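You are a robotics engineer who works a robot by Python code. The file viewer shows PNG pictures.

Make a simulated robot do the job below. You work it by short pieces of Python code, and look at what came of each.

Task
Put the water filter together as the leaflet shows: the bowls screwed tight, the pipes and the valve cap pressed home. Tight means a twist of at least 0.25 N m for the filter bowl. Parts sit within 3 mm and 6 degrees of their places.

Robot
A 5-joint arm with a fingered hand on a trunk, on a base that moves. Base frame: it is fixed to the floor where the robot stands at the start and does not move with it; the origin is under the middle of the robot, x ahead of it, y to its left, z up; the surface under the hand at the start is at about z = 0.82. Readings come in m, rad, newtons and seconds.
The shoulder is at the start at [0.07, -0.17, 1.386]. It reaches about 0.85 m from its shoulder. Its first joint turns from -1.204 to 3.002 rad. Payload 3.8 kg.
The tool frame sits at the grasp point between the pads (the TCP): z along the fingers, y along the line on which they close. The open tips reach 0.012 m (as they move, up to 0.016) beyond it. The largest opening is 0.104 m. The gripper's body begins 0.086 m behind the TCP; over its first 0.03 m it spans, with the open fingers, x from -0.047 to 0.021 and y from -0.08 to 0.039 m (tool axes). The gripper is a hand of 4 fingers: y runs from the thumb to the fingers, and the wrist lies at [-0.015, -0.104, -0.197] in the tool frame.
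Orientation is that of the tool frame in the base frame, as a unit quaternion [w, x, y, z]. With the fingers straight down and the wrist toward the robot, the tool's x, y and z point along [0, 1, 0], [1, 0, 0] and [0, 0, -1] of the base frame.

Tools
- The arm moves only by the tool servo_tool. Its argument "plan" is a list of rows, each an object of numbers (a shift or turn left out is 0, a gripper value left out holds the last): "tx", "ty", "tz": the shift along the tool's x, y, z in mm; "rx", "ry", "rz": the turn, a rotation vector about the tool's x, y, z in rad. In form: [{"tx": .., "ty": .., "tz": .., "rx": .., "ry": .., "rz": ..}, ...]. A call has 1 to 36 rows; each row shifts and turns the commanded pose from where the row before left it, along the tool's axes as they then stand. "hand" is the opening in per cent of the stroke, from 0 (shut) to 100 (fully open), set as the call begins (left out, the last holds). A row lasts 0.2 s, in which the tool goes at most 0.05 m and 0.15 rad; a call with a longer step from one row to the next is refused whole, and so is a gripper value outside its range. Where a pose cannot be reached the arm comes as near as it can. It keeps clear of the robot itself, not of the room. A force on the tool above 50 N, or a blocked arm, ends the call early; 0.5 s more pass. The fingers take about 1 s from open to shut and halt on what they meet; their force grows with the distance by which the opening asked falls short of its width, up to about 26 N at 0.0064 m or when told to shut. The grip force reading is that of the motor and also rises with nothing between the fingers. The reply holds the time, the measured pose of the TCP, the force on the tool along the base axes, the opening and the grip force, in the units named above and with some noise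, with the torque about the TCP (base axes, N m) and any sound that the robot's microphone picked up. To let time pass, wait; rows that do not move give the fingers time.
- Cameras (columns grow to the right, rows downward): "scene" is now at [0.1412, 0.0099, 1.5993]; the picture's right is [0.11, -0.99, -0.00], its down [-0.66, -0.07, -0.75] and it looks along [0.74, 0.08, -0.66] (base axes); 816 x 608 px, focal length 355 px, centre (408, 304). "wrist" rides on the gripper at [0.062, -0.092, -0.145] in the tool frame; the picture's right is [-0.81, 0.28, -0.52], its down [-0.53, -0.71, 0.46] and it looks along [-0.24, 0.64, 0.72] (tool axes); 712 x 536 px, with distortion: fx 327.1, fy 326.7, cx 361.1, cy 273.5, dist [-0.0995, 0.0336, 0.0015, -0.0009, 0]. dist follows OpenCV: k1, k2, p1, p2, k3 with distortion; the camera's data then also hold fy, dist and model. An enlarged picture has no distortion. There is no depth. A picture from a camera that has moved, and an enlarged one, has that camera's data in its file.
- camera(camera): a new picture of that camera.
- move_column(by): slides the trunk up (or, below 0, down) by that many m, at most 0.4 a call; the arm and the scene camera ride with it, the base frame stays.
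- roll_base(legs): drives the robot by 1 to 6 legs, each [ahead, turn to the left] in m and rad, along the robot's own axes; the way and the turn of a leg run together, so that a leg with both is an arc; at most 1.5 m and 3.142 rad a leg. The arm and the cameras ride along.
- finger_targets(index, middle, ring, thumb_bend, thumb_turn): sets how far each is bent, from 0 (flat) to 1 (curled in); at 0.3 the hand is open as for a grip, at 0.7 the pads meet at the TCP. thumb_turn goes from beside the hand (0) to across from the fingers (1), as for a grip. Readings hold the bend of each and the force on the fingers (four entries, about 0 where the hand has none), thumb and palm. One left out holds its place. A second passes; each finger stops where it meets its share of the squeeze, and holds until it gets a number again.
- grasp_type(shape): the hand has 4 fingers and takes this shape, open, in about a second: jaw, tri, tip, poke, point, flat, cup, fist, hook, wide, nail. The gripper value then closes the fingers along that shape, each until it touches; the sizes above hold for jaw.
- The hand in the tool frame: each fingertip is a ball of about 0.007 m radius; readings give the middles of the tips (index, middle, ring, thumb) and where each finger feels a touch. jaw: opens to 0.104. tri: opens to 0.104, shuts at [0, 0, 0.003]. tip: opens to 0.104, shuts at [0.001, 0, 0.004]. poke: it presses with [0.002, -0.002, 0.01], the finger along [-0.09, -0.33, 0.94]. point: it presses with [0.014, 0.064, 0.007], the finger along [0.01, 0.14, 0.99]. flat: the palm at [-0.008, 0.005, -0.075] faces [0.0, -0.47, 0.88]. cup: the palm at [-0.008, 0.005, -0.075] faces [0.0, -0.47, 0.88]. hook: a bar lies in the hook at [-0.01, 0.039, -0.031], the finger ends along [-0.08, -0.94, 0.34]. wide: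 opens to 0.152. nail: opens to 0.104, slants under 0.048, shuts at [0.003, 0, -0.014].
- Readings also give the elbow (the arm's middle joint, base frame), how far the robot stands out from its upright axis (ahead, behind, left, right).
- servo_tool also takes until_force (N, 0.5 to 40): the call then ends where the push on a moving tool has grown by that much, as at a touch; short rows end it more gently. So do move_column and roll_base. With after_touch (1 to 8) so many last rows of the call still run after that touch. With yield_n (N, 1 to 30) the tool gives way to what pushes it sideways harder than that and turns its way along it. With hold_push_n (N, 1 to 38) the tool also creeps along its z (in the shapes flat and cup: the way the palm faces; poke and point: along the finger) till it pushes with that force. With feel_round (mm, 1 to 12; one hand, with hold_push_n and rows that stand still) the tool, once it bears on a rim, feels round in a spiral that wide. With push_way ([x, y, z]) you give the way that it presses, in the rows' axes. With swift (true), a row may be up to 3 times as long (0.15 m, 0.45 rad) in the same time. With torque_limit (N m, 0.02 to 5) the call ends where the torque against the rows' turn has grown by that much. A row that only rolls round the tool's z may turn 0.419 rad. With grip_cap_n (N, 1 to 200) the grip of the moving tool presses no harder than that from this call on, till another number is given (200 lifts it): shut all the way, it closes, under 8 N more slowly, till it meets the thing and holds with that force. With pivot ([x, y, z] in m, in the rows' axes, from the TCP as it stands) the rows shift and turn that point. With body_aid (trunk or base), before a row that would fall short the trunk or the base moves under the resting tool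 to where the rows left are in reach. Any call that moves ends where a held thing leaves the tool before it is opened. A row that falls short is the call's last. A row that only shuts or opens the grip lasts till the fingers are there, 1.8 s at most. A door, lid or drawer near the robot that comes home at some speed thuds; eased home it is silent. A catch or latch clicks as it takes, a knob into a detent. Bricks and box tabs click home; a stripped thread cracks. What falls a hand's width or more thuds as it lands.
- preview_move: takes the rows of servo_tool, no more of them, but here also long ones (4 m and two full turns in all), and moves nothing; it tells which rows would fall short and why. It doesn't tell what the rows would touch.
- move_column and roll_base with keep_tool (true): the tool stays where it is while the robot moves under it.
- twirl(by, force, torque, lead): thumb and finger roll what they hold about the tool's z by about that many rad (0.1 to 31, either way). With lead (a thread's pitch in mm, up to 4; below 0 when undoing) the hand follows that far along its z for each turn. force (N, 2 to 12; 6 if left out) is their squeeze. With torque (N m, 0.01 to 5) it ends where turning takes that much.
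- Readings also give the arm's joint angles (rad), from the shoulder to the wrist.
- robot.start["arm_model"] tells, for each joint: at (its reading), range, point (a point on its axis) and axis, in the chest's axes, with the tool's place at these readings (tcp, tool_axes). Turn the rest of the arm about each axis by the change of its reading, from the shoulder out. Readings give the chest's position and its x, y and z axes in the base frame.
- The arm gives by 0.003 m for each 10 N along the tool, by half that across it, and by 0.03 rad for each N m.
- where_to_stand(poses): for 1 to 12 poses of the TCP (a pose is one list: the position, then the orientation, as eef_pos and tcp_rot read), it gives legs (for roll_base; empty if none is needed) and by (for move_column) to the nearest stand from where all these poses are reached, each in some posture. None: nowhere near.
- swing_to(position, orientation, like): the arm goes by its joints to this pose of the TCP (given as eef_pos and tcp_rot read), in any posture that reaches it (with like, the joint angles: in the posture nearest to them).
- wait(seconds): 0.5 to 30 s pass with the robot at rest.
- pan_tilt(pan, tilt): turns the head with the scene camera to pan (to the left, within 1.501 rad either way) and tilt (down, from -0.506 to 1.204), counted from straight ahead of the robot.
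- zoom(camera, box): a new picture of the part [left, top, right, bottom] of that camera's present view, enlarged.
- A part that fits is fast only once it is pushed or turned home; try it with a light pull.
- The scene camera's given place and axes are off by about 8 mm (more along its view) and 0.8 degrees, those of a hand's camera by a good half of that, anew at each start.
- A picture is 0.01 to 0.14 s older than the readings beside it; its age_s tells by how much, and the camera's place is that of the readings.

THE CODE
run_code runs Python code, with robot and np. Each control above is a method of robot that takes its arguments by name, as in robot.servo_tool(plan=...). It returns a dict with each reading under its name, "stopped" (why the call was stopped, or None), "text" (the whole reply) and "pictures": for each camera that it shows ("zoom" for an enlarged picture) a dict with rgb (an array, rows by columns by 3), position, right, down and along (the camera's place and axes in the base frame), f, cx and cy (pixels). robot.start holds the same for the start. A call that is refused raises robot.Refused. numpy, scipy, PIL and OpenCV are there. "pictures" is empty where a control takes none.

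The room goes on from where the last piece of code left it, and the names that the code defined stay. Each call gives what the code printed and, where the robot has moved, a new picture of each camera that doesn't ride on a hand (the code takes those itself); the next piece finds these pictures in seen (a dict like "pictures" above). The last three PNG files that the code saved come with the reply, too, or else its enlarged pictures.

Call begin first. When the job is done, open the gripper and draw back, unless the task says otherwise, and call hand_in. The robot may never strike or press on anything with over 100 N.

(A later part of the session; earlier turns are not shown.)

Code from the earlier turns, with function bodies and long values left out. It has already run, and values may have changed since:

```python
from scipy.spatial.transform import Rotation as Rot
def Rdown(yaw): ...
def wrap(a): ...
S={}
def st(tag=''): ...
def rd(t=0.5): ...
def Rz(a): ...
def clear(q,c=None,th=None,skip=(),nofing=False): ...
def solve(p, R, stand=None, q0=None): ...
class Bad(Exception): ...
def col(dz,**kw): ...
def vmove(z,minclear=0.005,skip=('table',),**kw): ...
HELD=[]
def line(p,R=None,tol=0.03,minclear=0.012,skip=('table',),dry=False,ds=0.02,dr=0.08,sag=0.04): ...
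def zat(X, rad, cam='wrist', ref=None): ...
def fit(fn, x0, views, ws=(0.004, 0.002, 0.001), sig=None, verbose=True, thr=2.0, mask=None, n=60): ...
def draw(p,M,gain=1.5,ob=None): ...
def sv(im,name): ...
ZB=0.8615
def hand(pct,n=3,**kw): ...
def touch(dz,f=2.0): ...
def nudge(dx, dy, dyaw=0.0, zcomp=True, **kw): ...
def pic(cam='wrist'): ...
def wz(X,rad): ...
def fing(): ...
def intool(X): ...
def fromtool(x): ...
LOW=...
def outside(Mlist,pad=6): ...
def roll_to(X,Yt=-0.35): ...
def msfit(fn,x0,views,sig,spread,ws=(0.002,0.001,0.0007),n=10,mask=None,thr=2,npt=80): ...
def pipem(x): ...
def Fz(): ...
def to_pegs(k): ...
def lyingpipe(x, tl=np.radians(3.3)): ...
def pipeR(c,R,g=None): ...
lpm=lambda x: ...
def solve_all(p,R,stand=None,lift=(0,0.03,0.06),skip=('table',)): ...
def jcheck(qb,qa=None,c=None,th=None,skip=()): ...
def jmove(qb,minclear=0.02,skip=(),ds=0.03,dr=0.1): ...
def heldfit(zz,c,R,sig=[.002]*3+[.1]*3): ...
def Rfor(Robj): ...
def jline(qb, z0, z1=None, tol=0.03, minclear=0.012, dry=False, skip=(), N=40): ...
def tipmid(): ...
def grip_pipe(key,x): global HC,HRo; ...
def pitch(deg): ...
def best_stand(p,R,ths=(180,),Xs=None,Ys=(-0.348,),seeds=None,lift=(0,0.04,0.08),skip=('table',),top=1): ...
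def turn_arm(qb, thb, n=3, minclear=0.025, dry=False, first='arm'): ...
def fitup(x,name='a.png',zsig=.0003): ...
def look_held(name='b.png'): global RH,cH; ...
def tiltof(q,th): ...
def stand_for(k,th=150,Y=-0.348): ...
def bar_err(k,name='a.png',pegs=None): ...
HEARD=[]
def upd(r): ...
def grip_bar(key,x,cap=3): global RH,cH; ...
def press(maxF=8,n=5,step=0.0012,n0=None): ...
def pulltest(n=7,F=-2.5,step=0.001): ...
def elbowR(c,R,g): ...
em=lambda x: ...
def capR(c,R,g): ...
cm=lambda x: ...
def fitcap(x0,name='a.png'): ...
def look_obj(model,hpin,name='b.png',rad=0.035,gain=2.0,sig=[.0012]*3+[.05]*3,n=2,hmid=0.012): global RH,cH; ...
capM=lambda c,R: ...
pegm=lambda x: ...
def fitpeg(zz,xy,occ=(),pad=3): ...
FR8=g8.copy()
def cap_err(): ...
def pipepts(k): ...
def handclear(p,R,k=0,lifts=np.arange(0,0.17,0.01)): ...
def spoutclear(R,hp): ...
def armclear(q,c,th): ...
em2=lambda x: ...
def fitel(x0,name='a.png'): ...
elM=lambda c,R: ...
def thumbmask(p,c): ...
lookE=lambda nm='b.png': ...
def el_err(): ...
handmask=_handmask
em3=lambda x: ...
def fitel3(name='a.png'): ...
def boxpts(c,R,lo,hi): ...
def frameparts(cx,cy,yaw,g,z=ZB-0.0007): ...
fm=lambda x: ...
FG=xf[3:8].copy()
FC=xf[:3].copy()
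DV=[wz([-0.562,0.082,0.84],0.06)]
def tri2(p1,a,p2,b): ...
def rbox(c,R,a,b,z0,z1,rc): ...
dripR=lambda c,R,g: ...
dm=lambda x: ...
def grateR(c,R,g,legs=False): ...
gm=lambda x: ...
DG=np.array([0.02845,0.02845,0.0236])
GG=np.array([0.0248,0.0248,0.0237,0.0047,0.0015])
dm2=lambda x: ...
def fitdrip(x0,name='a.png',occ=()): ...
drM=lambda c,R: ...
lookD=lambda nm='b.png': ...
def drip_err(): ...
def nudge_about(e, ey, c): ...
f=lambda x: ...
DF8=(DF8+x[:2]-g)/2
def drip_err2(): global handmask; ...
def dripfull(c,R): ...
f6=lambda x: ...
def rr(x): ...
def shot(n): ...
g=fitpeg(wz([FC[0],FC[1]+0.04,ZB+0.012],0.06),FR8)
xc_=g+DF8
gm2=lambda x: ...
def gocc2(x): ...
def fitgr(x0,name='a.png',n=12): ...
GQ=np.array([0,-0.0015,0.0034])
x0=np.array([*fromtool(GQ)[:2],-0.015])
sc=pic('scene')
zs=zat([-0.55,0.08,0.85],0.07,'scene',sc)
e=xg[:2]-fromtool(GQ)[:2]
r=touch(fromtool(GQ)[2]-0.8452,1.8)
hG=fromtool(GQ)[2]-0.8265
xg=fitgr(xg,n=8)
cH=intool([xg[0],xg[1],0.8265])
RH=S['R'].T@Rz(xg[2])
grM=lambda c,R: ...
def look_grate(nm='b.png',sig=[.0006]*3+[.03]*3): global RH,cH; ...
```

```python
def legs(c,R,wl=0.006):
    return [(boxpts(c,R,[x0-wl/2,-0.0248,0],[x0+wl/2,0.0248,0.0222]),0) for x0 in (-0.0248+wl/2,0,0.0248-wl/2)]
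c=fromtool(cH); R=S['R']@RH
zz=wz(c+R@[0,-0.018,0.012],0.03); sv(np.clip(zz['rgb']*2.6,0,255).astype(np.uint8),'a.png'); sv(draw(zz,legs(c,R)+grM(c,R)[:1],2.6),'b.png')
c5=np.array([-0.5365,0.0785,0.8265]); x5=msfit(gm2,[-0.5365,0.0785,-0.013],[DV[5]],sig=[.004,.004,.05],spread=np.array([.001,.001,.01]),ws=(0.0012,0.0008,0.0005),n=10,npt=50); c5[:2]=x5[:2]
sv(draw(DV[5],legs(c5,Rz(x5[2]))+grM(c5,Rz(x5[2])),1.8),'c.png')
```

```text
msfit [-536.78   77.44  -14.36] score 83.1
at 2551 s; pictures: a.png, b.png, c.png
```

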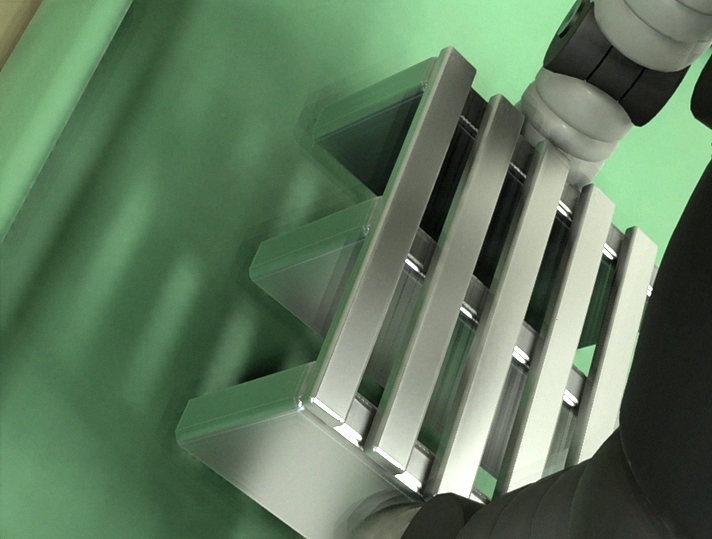

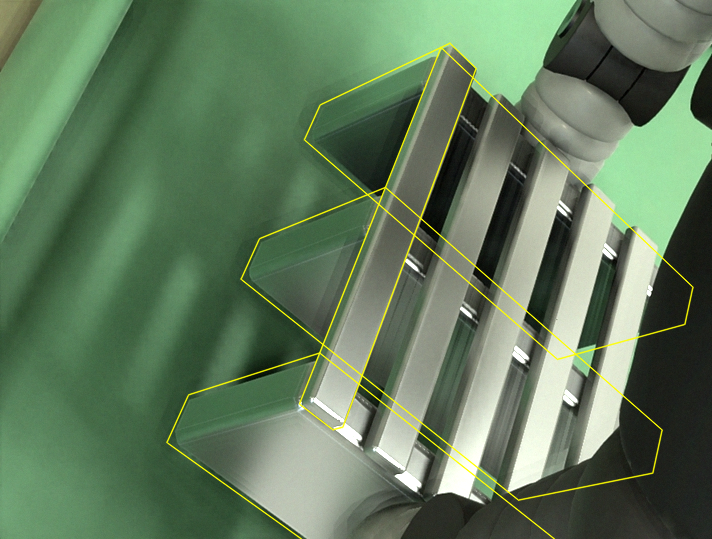

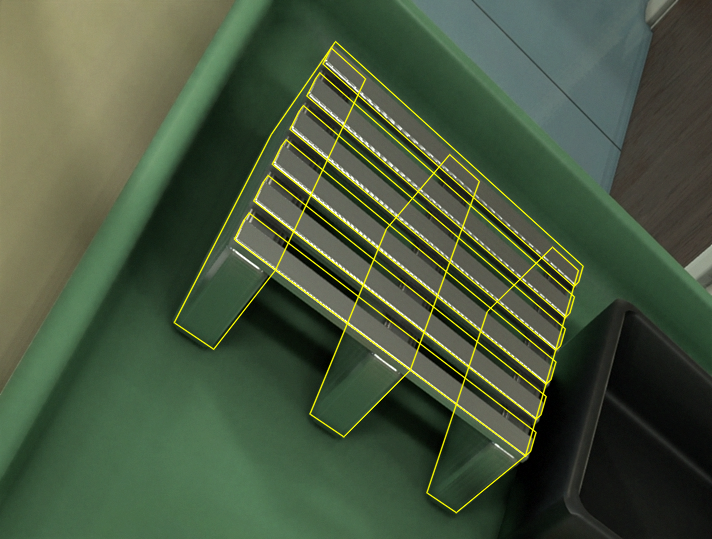

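```python
HELD[:]=[(cH+RH@[sx*0.016,sy*0.016,0.011],0.013) for sx in (-1,1) for sy in (-1,1)]
RG=Rz(np.radians(-0.9))@RH.T
col(0.04,until_force=3); print(line((-0.65,0.10,0.93),RG,minclear=0.008)); st()
for P in ((-0.80,0.25),(-0.80,0.30),(-0.78,0.33)):
    s=solve([*P,0.93],RG,(*S['c'][:2],np.pi),np.array([-0.9,1.15,1.16,0.35,1.12])); print(P,s and (np.round(s[0],2),round(s[1],3)))
for X in (0.2,0.25,0.3,0.35):
    s2=solve([FC[0],FC[1],0.892],RG,(X,-0.35,np.pi),np.array([-0.9,1.5,1.16,0.2,1.4])); print(X,np.round(s2[0],2),round(s2[1],2),[clear(s2[0],[X,-0.35,s2[1]+dz],np.pi,skip=('table','low')) for dz in (0,0.1,0.15)])
s=solve([-0.80,0.30,0.93],RG,(*S['c'][:2],np.pi),np.array([-0.9,1.15,1.16,0.35,1.12]))
c0=S['c'].copy(); S['c'][2]=1.48; print(turn_arm(s[0],180,n=4,dry=True)); S['c'][:]=c0
```

```text
(0.0517, 'leaf', 25)
 p [-650.5   99.9  929.5] yaw 179.2 tilt 13.9 F [-1.1, -0.2, 0.1] T [-0.03, 0.02, 0.0] open 0.0456 gf 5.7 | chest [-0.594 -0.356  1.322] th 138.1 q [-0.9   1.65  2.28 -0.44  0.94] 
(-0.8, 0.25) (array([-0.77,  1.02,  1.19,  0.14,  0.86]), np.float64(1.498))
(-0.8, 0.3) (array([-0.8 ,  1.12,  1.07,  0.27,  0.97]), np.float64(1.464))
(-0.78, 0.33) (array([-0.8 ,  1.14,  0.94,  0.4 ,  0.99]), np.float64(1.45))
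0.2 [-0.82  1.21  1.18  0.17  1.06] 1.4 [(0.0571, 'tall', 11), (0.0678, 'tall', 0), (0.0688, 'cab', 37)]
0.25 [-0.86  1.36  1.26  0.1   1.22] 1.37 [(0.0571, 'tall', 11), (0.0678, 'tall', 0), (0.0591, 'cab', 37)]
0.3 [-0.89  1.52  1.3   0.07  1.38] 1.33 [(0.0571, 'tall', 11), (0.0678, 'tall', 0), (0.0558, 'cab', 37)]
0.35 [-0.92  1.69  1.29  0.08  1.55] 1.29 [(0.0571, 'tall', 11), (0.0678, 'tall', 0), (0.0613, 'cab', 37)]
((0.0545, 'wall', 3), array([[-0.629,  0.145,  1.067],
       [-0.72 ,  0.13 ,  1.067],
       [-0.668,  0.217,  1.03 ],
       [-0.771,  0.194,  1.03 ],
       [-0.702,  0.271,  0.995],
       [-0.814,  0.241,  0.995],
       [-0.729,  0.306,  0.962],
       [-0.847,  0.271,  0.962],
       [-0.8  ,  0.3  ,  0.946]]))
at 2560 s; pictures: scene
```

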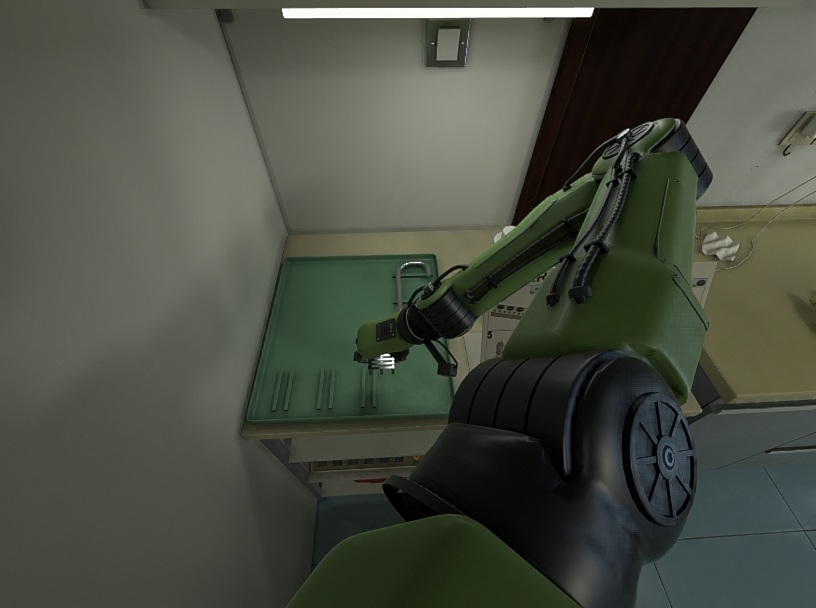

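```python
col(1.48-S['c'][2]); print(turn_arm(s[0],180,n=4)); rd(); st(); look_grate()
roll_to(-0.42); print(line((S['c'][0]-0.38,0.30,1.075),RG)); st()
roll_to(0.29); rd(); st(); c,R=look_grate()
Rt=Rz(FC[2])@RH.T; pT=np.array([FC[0],FC[1],ZB+0.002])-Rt@cH; print(pT)
print(line((pT[0],pT[1],1.03),Rt)); vmove(0.945,minclear=0.005,until_force=3); rd(); st()
w=pic('wrist'); sv(np.clip(w['rgb']*1.5,0,255).astype(np.uint8),'c.png')
```

```text
(0.0547, 'wall', 3)
 p [-800.9  298.5  943.9] yaw 179.5 tilt 14.3 F [0.08, 0.08, -0.28] T [-0.01, 0.02, -0.02] open 0.0452 gf 4.6 | chest [-0.594 -0.357  1.479] th -180.0 q [-0.8   1.12  1.07  0.27  0.97] 
t 2576 pin in tool [-1.  -2.5  3.5] ZXY [-0.6 -0.7  0. ] open 45.2 gf 5.5 [[0.3, 29.6, 4.1], [0.2, -32.2, 1.9]]
(0.0622, 'leaf', 28)
 p [-803.2  298.9 1063.8] yaw 179.1 tilt 14.1 F [-0.5, -0.6, 0.3] T [0.0, 0.02, 0.01] open 0.0458 gf 4.6 | chest [-0.422 -0.349  1.484] th -177.7 q [-0.91  1.57  1.26  0.08  1.47] 
 p [ -73.9  311.8 1064.1] yaw 176.9 tilt 14.2 F [0.08, -0.36, -0.75] T [0.02, 0.0, -0.01] open 0.0452 gf 4.7 | chest [ 0.282 -0.35   1.486] th -180.0 q [-0.91  1.58  1.26  0.08  1.47] 
t 2588 pin in tool [-0.9 -2.5  3.6] ZXY [-3.5 -0.8 -0. ] open 45.2 gf 5.1 [[0.3, 29.6, 4.1], [-0.1, -30.7, 2.9]]
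[-0.0484  0.2964  0.8843]
(0.0536, 'cab', 37)
 p [-49.5 296.5 945.8] yaw 179.5 tilt 14.8 F [-0.14, -0.07, -0.43] T [-0.01, 0.0, -0.01] open 0.0452 gf 4.7 | chest [ 0.283 -0.351  1.395] th -180.0 q [-0.88  1.47  1.3   0.05  1.32]
at 2596 s; pictures: scene, b.png, c.png
```

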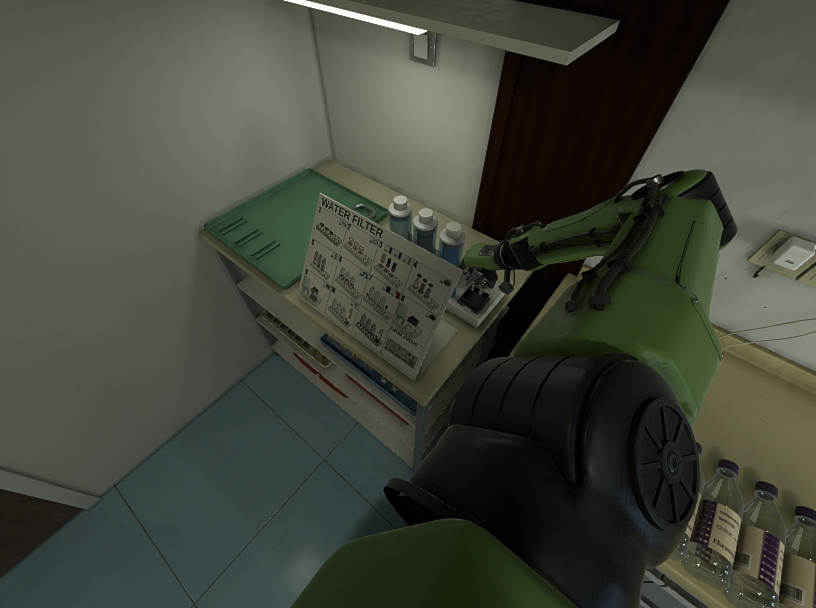

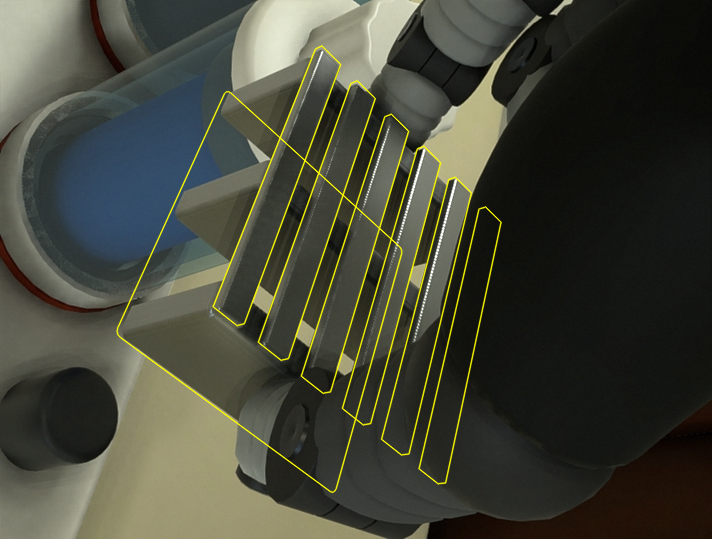

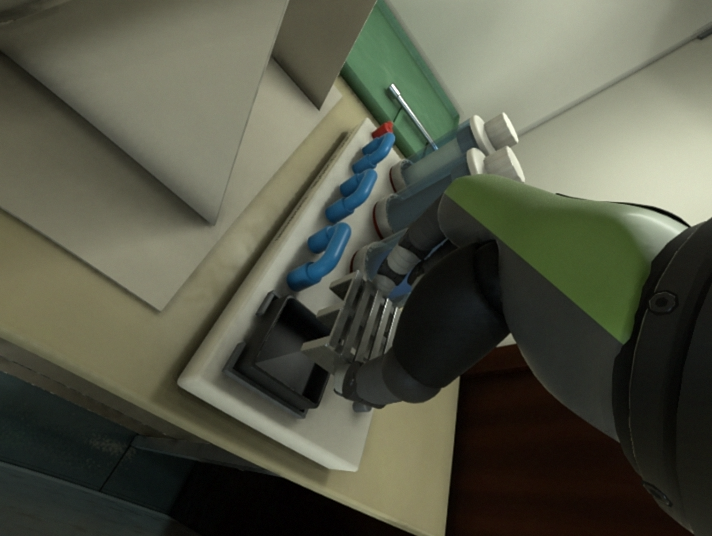

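```python
vmove(0.917,minclear=-0.01,until_force=2); rd(); st()
def rimm(x): 
    c=np.array([x[0],x[1],ZB-0.0007+x[3]]); R=Rz(x[2]); return [(rbox(c,R,0.02845,0.02845,0.007,0.0236,0.0025),1),(rbox(c,R,0.0258,0.0258,0.0235,0.0236,0.0015),1)]
def gr_err(x0=None):
    c,R=look_grate(); occ=[(rbox(c,R,0.0248,0.0248,0,0.0237,0.001),0)]
    zz=wz([FC[0],FC[1],0.89],0.055)
    x=msfit(rimm,[*FC,0] if x0 is None else x0,[zz],sig=[.004,.004,.02,.0003],spread=np.array([.0015,.0015,.005,0]),ws=(0.0015,0.001,0.0006),mask=lambda p,c_:outside(occ,5)(p,c_)&handmask(p,c_),n=12,npt=140,thr=1)
    sv(draw(zz,rimm(x)+legs(c,R),2.2),'a.png')
    e=x[:2]-c[:2]; ey=wrap(x[2]-np.arctan2(R[1,0],R[0,0])); print('err',e*1000,np.degrees(ey),'above rim %.1f'%((c[2]-ZB-0.0229)*1000))
    sc=pic('scene'); zs=zat([FC[0],FC[1],0.895],0.055,'scene',sc); sv(np.clip(zs['rgb']*2.2,0,255).astype(np.uint8),'c.png'); S['zs']=zs
    return e,ey,c,R,x
e,ey,c,R,xr=gr_err()
```

```text
p [-50.3 296.5 916.8] yaw 179.5 tilt 14.8 F [0.41, -0.14, -0.39] T [0.02, 0.03, -0.01] open 0.0452 gf 4.4 | chest [ 0.283 -0.352  1.366] th -180.0 q [-0.87  1.47  1.3   0.05  1.31] 
t 2599 pin in tool [-0.9 -2.5  3.6] ZXY [-1.  -0.2 -0. ] open 45.2 gf 4.8 [[0.3, 29.6, 4.1], [-0.1, -30.7, 2.9]]
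msfit [-46.04 296.75 -16.92  -0.01] score 7.2
err [ 1.6703 -1.3696] 0.0006042548987831664 above rim 11.5
at 2599 s; pictures: scene, b.png, a.png, c.png
```

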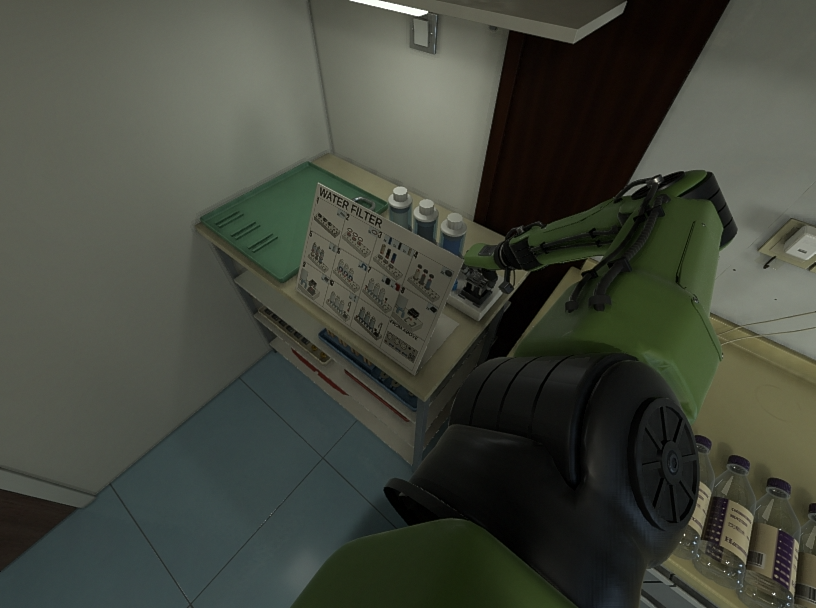

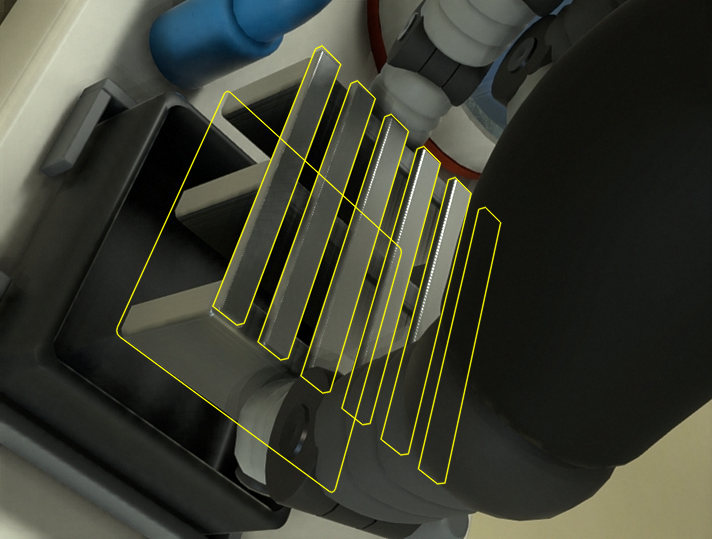

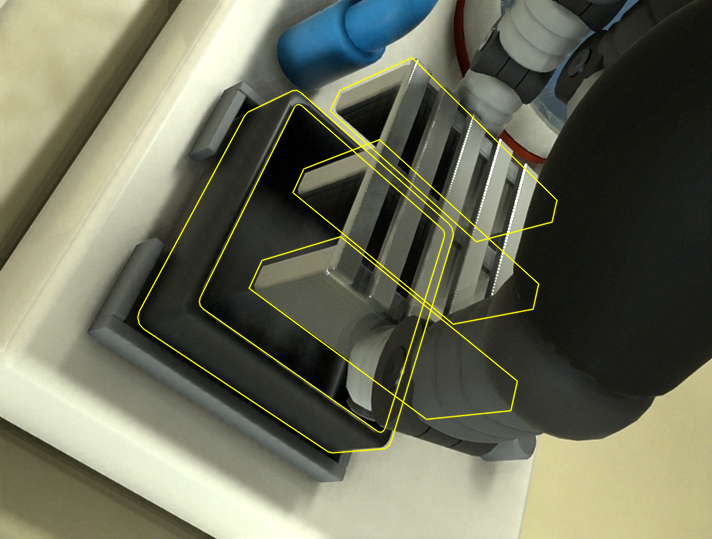

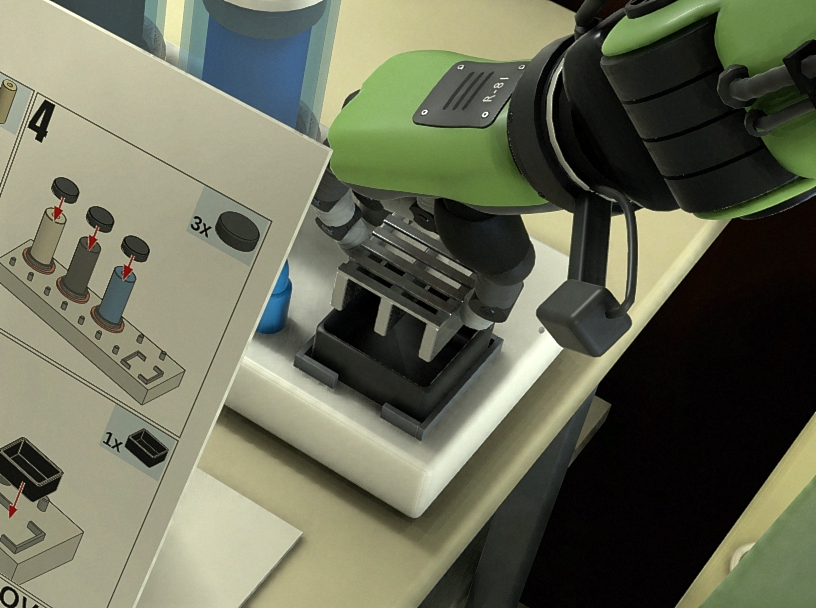

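```python
nudge(0.0006,-0.0006); rd(); st()
r=touch(0.008,1.5); print(r['stopped']); rd(); st()
e,ey,c,R,xr=gr_err(xr)
```

```text
p [-48.6 295.2 916.1] yaw 179.5 tilt 14.8 F [-0.21, 0.08, -0.34] T [0.05, -0.01, -0.01] open 0.0452 gf 4.8 | chest [ 0.283 -0.352  1.366] th -180.0 q [-0.88  1.47  1.31  0.05  1.31] 
None
 p [-47.9 297.  908.7] yaw 179.5 tilt 14.8 F [0.2, 0.11, -0.84] T [0.01, 0.01, -0.02] open 0.0452 gf 4.7 | chest [ 0.282 -0.351  1.358] th -180.0 q [-0.88  1.47  1.3   0.05  1.31] 
t 2604 pin in tool [-0.8 -2.5  3.6] ZXY [-1.  -0.3 -0.1] open 45.2 gf 5.1 [[0.3, 29.6, 4.1], [-0.1, -30.7, 2.9]]
msfit [-44.53 296.77 -25.8   -0.  ] score 5.6
err [ 0.8041 -1.7836] -0.4333581324308614 above rim 3.4
at 2604 s; pictures: scene, b.png, a.png, c.png
```

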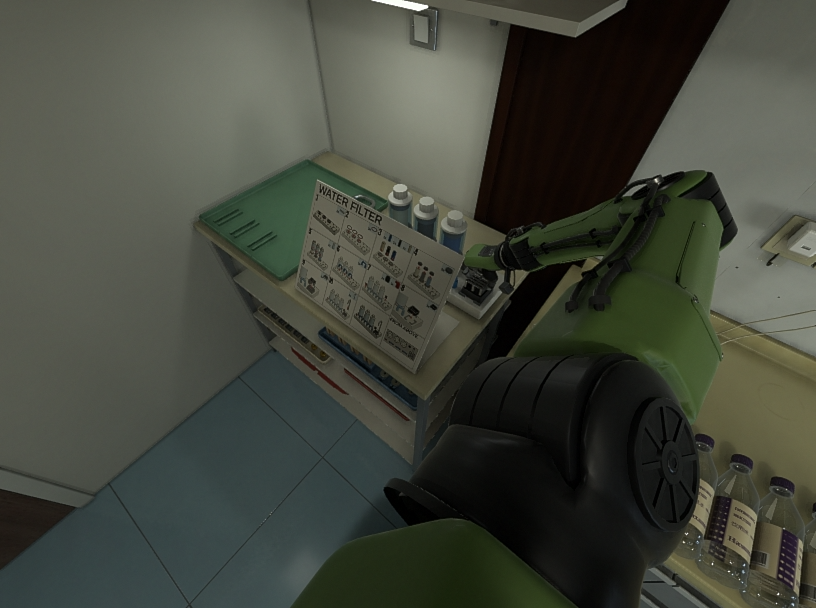

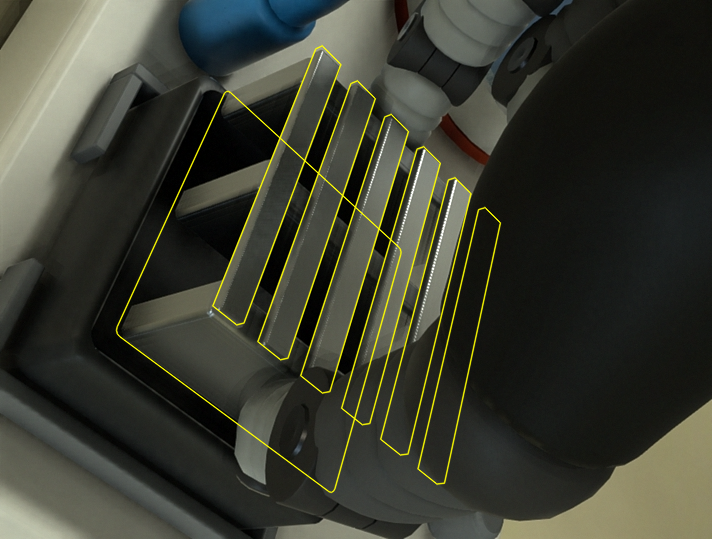

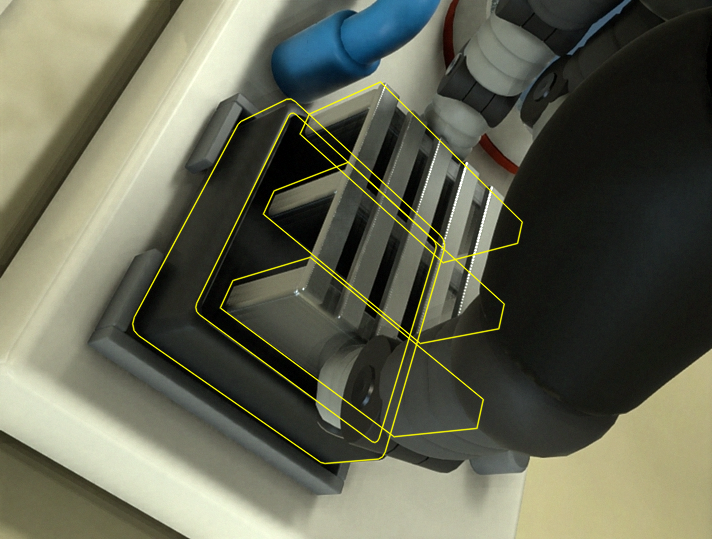

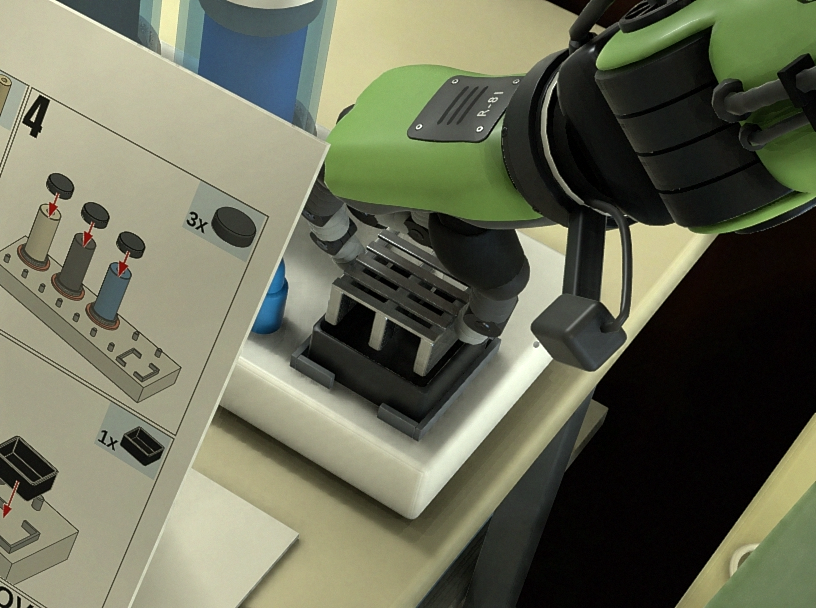

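```python
nudge(0.0,-0.0008); rd(); st()
r=touch(0.009,1.5); print(r['stopped']); rd(); st(); fing()
e,ey,c,R,xr=gr_err(xr)
```

```text
p [-48.9 294.8 910. ] yaw 179.5 tilt 14.8 F [0.06, 0.4, -0.11] T [0.03, 0.0, 0.01] open 0.0452 gf 4.5 | chest [ 0.283 -0.351  1.36 ] th -180.0 q [-0.87  1.46  1.31  0.05  1.31] 
None
 p [-47.5 296.2 900. ] yaw 179.5 tilt 14.8 F [0.15, 0.09, -0.34] T [0.0, 0.0, 0.0] open 0.0452 gf 4.9 | chest [ 0.282 -0.352  1.349] th -180.0 q [-0.87  1.47  1.31  0.05  1.31] 
  touch [[-0.0001, 0.024, 0.0043], None, None, [0.0, -0.026, 0.0028]] ff [4.9, 0.0, 0.0, 0.1, 4.8, 0.0] tips [[0.3, 29.6, 4.1], [-9.9, -3.6, -57.0], [-24.3, -4.9, -64.4], [-0.1, -30.7, 2.9]]
t 2607 pin in tool [-0.8 -2.5  3.6] ZXY [-1.1 -0.4 -0.1] open 45.2 gf 4.9 [[0.3, 29.6, 4.1], [-0.1, -30.7, 2.9]]
msfit [-43.1  296.58 -18.37  -0.01] score 3.6
err [ 1.8932 -1.1896] 0.034573254843917316 above rim -5.4
at 2607 s; pictures: scene, b.png, a.png, c.png
```

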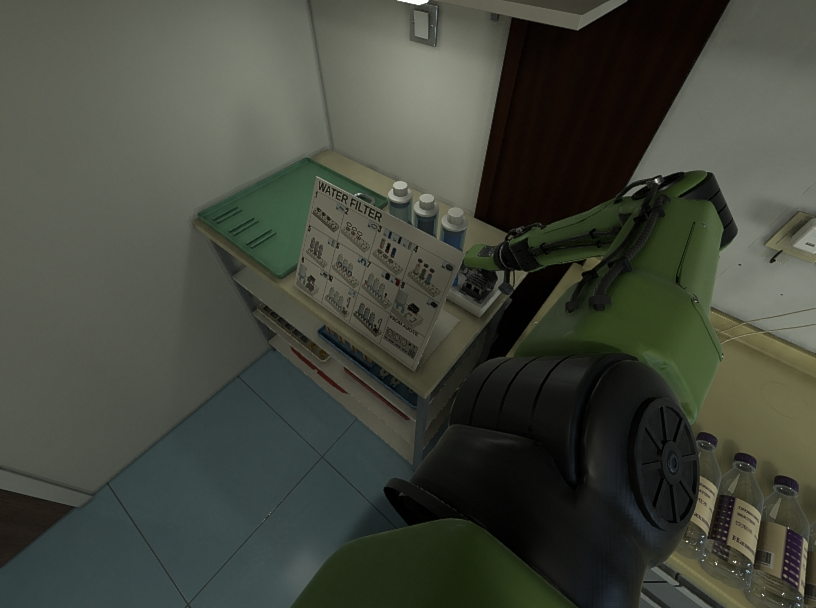

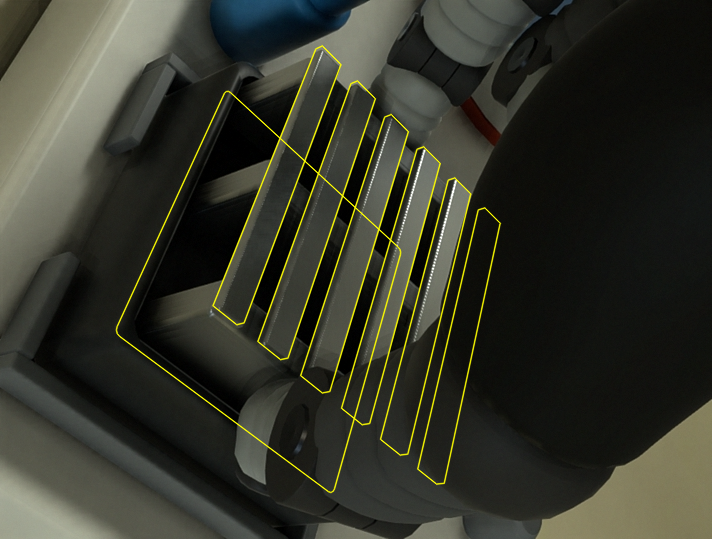

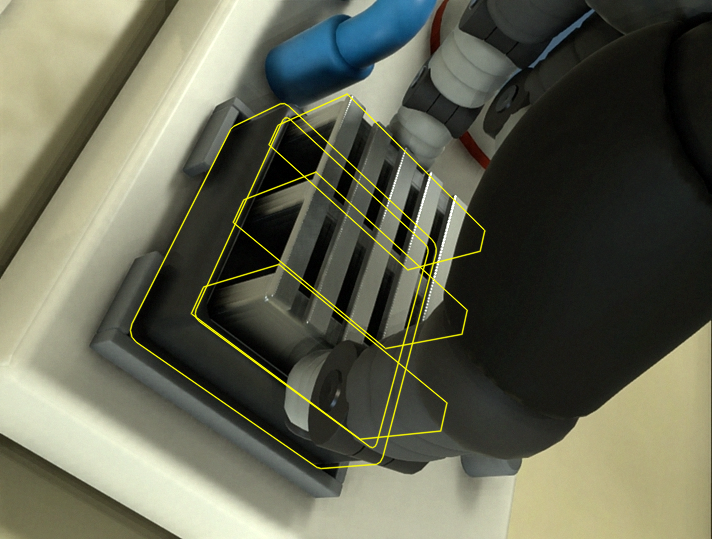

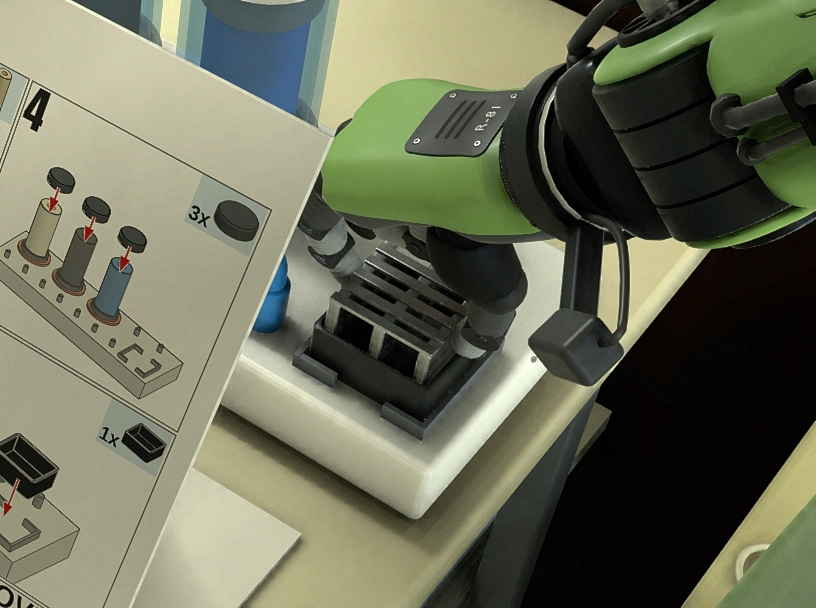

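```python
r=touch(0.012,1.5); print(r['stopped']); rd(); st(); fing()
col(0.0004); hand(55,7); rd(); st(); HELD[:]=[]; print(HEARD[-1:])
col(0.03,until_force=2); rd(); st()
zz=wz([FC[0],FC[1],0.88],0.05); sv(np.clip(zz['rgb']*2.0,0,255).astype(np.uint8),'b.png')
gm3=lambda x:grateR(np.array([x[0],x[1],ZB-0.0007+x[3]]),Rz(x[2]),GG)
xq=msfit(gm3,[FC[0]+0.001,FC[1]-0.001,FC[2],0.0028],[zz],sig=[.004,.004,.03,.0003],spread=np.array([.0015,.0015,.01,0]),ws=(0.0012,0.0008,0.0005),mask=handmask,n=14,npt=50)
g=fitpeg(wz([FC[0],FC[1]+0.05,ZB+0.012],0.05),FR8); xc_=g+DF8; print('grate vs frame centre',(xq[:2]-xc_)*1000,np.degrees(xq[2]-FC[2]))
sv(draw(zz,gm3(xq)+rimm([*xc_,FC[2],0]),2.0),'a.png')
sc=pic('scene'); zs=zat([FC[0],FC[1],0.885],0.05,'scene',sc); sv(np.clip(zs['rgb']*2.2,0,255).astype(np.uint8),'c.png')
```

```text
the force on the tool changed by as much as was asked; the commanded pose is now the measured one
 p [-49.  295.  894.1] yaw 179.5 tilt 14.8 F [-0.35, 0.23, 0.48] T [-0.02, 0.01, -0.01] open 0.0452 gf 4.7 | chest [ 0.281 -0.351  1.344] th -180.0 q [-0.88  1.47  1.31  0.05  1.32] 
  touch [[0.0, 0.0242, 0.0038], None, None, [-0.0006, -0.0264, 0.0034]] ff [4.6, 0.0, 0.0, 0.0, 5.7, 0.0] tips [[0.3, 29.6, 4.1], [-9.9, -3.6, -57.0], [-24.3, -4.9, -64.4], [-0.1, -30.7, 2.9]]
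 p [-49.  295.  894.1] yaw 179.5 tilt 14.8 F [-0.28, -0.26, 0.03] T [0.01, 0.0, 0.0] open 0.0572 gf 0.0 | chest [ 0.283 -0.351  1.343] th -180.0 q [-0.88  1.47  1.31  0.05  1.31] 
[(2333.5, 'snap')]
 p [-48.4 295.2 924.2] yaw 179.4 tilt 14.8 F [-0.08, 0.23, 0.2] T [0.01, 0.02, 0.02] open 0.0572 gf 0.0 | chest [ 0.283 -0.353  1.372] th -180.0 q [-0.88  1.47  1.31  0.05  1.32] 
msfit [-46.73 299.04 -13.59   2.81] score 83.8
Traceback (most recent call last):
  File "code247", line 7, in <module>
    g=fitpeg(wz([FC[0],FC[1]+0.05,ZB+0.012],0.05),FR8); xc_=g+DF8; print('grate vs frame centre',(xq[:2]-xc_)*1000,np.degrees(xq[2]-FC[2]))
  File "code199", line 4, in fitpeg
    return fit(pegm,xy,[zz],sig=[.005,.005],ws=(0.004,0.002,0.001,0.0007),mask=lambda p,c_:outside(occ,pad)(p,c_)&handmask(p,c_),n=60,thr=1.0)
  File "code29", line 40, in fit
    if not ob: raise Bad('no edges')
               ^^^^^^^^^^^^^^^^^^^^^
Bad: no edges
at 2615 s; pictures: scene, b.png
```

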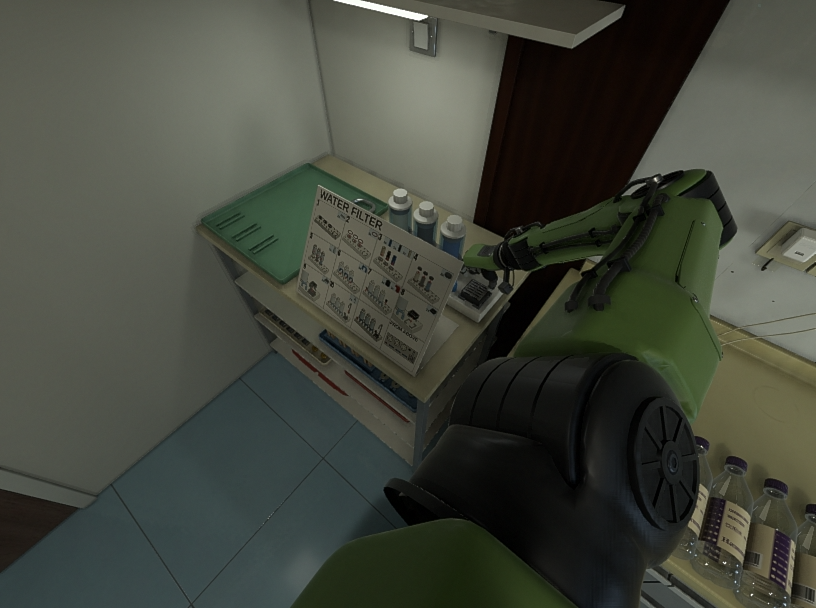

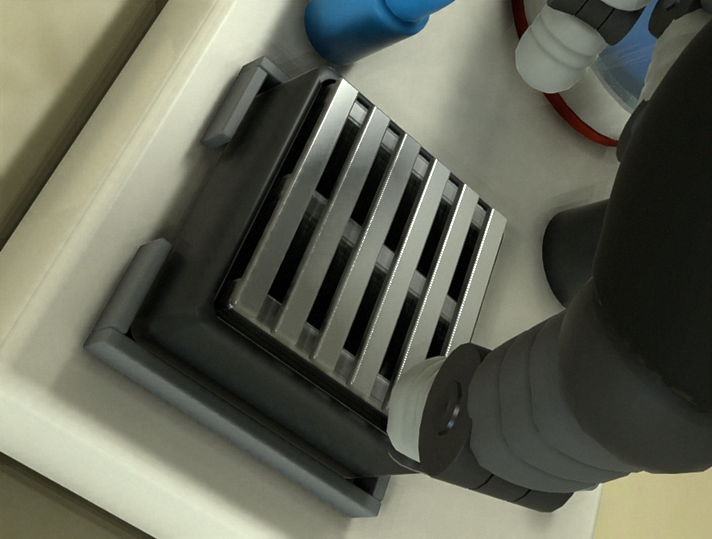

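```python
col(0.02); print(line((-0.085,0.335,0.955),Rdown(np.radians(178)),minclear=0.003)) if False else None
print(line((-0.062,0.34,0.95),Rdown(np.radians(165)))); rd(); st()
zz=wz([FC[0],FC[1],0.875],0.052)
xq=msfit(gm3,[FC[0],FC[1],FC[2],0.0028],[zz],sig=[.004,.004,.03,.0003],spread=np.array([.0015,.0015,.01,0]),ws=(0.0012,0.0008,0.0005),mask=handmask,n=14,npt=50)
occ=dripR(np.array([FC[0],FC[1],ZB]),Rz(FC[2]),DG)
xfr=msfit(lambda x:frameparts(*x,FG),FC,[zz],sig=[.004,.004,.01],spread=np.array([.001,.001,0]),ws=(0.0012,0.0008,0.0005),mask=outside(occ,8),n=8,npt=80)
xdr=msfit(lambda x:rimm(x)[:1],[*xfr,0],[zz],sig=[.003,.003,.02,.0002],spread=np.array([.001,.001,.005,0]),ws=(0.0012,0.0008,0.0005),mask=handmask,n=8,npt=140)
print('grate-frame',(xq[:2]-xfr[:2])*1000,np.degrees(xq[2]-xfr[2]),'drip-frame',(xdr[:2]-xfr[:2])*1000,np.degrees(xdr[2]-xfr[2]))
sv(draw(zz,gm3(xq)+rimm(xdr)[:1]+frameparts(*xfr,FG),1.7),'a.png'); sv(np.clip(zz['rgb']*1.9,0,255).astype(np.uint8),'b.png')
sc=pic('scene'); zs=zat([FC[0],FC[1],0.885],0.05,'scene',sc); sv(np.clip(zs['rgb']*2.2,0,255).astype(np.uint8),'c.png')
```

```text
(0.025, 'tall', 2)
 p [-63.9 340.3 949.5] yaw 164.8 tilt 0.5 F [0.15, 0.02, -0.06] T [-0.02, 0.0, 0.01] open 0.0572 gf 0.1 | chest [ 0.282 -0.351  1.346] th -180.0 q [-0.95  1.61  1.04  0.36  1.82] 
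msfit [-47.54 297.84 -12.13   2.79] score 129.0
msfit [-46.41 296.33 -16.28] score 13.8
msfit [-46.61 297.64 -16.63   0.  ] score 8.7
grate-frame [-1.13   1.512] 0.23782643669575734 drip-frame [-0.1993  1.3104] -0.020068668100948584
at 2620 s; pictures: scene, a.png, b.png, c.png
```

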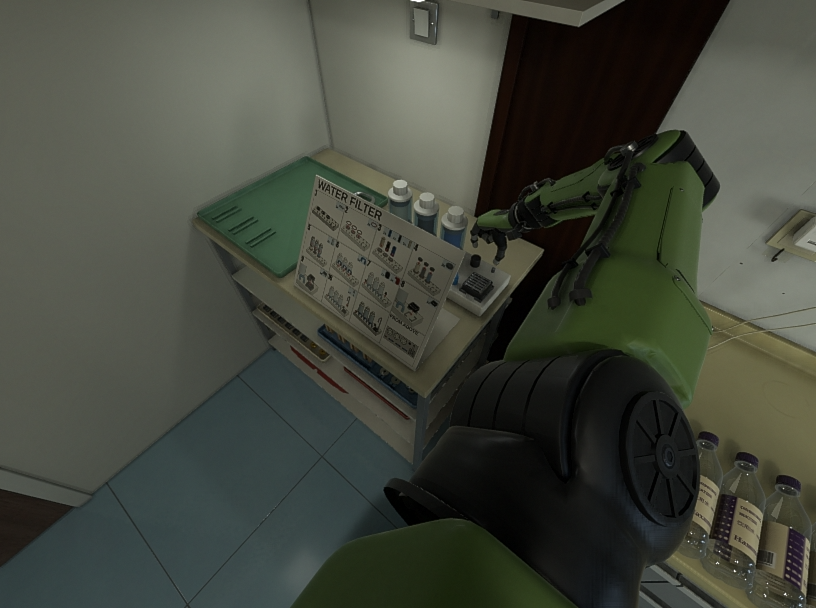

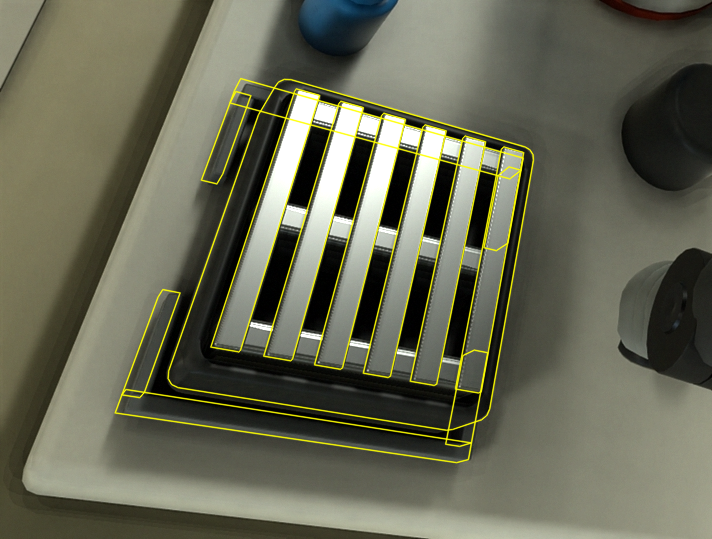

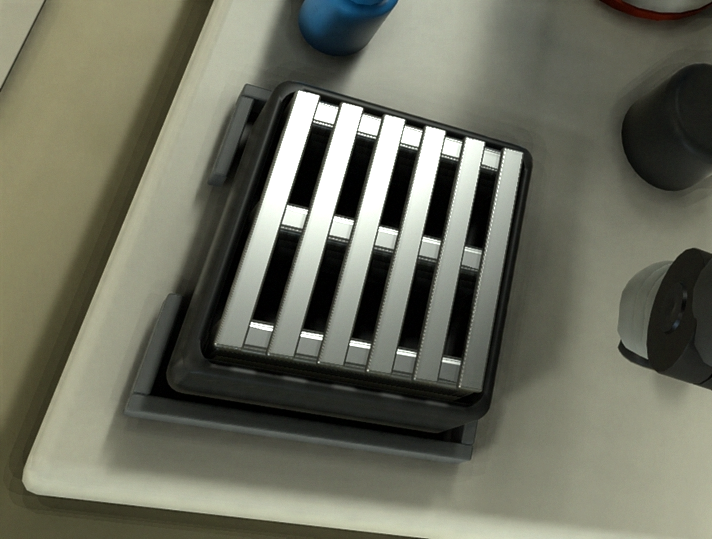

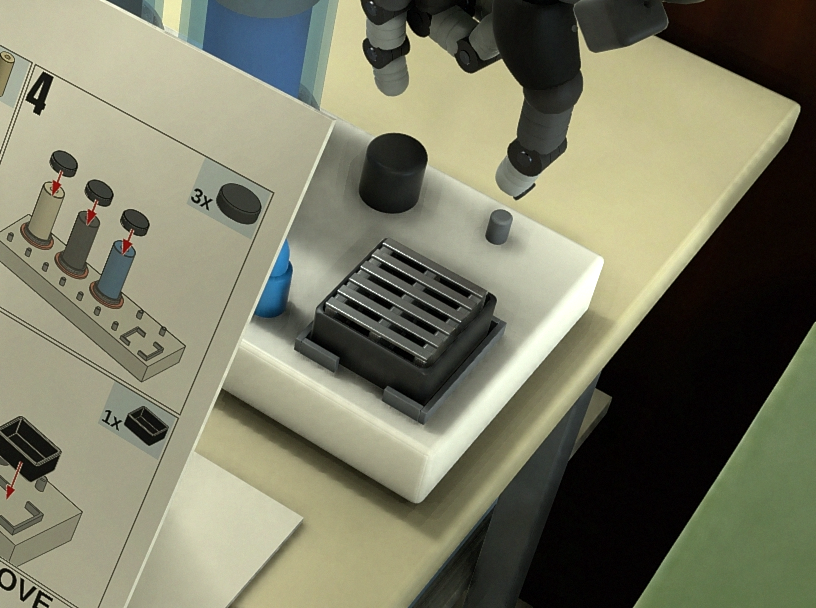

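```python
LOW['dripP']=([-0.075,0.268,0.8],[-0.016,0.327,0.888])
sc1=pic('scene'); print(S['r']['head pan, tilt'])
PT0=list(S['r']['head pan, tilt'])
print(line((-0.08,0.29,1.03),Rdown(np.pi))); roll_to(0.0); rd(); st()
sc2=pic('scene'); sv(np.clip(sc2['rgb']*1.5,0,255).astype(np.uint8),'a.png'); sv(np.clip(sc1['rgb']*1.5,0,255).astype(np.uint8),'b.png')
r=upd(robot.pan_tilt(pan=-1.5,tilt=PT0[1])); sc3=pic('scene'); sv(np.clip(sc3['rgb']*1.5,0,255).astype(np.uint8),'c.png')
```

```text
[-0.902, 0.901]
(0.0266, 'tall', 1)
 p [-366.   290.4 1029.9] yaw -179.9 tilt 0.4 F [-0.36, -0.07, -0.1] T [0.01, 0.0, 0.01] open 0.0572 gf 0.1 | chest [-0.003 -0.35   1.426] th -180.0 q [-0.93  1.64  1.12  0.45  1.64]
at 2632 s; pictures: scene, a.png, b.png, c.png
```

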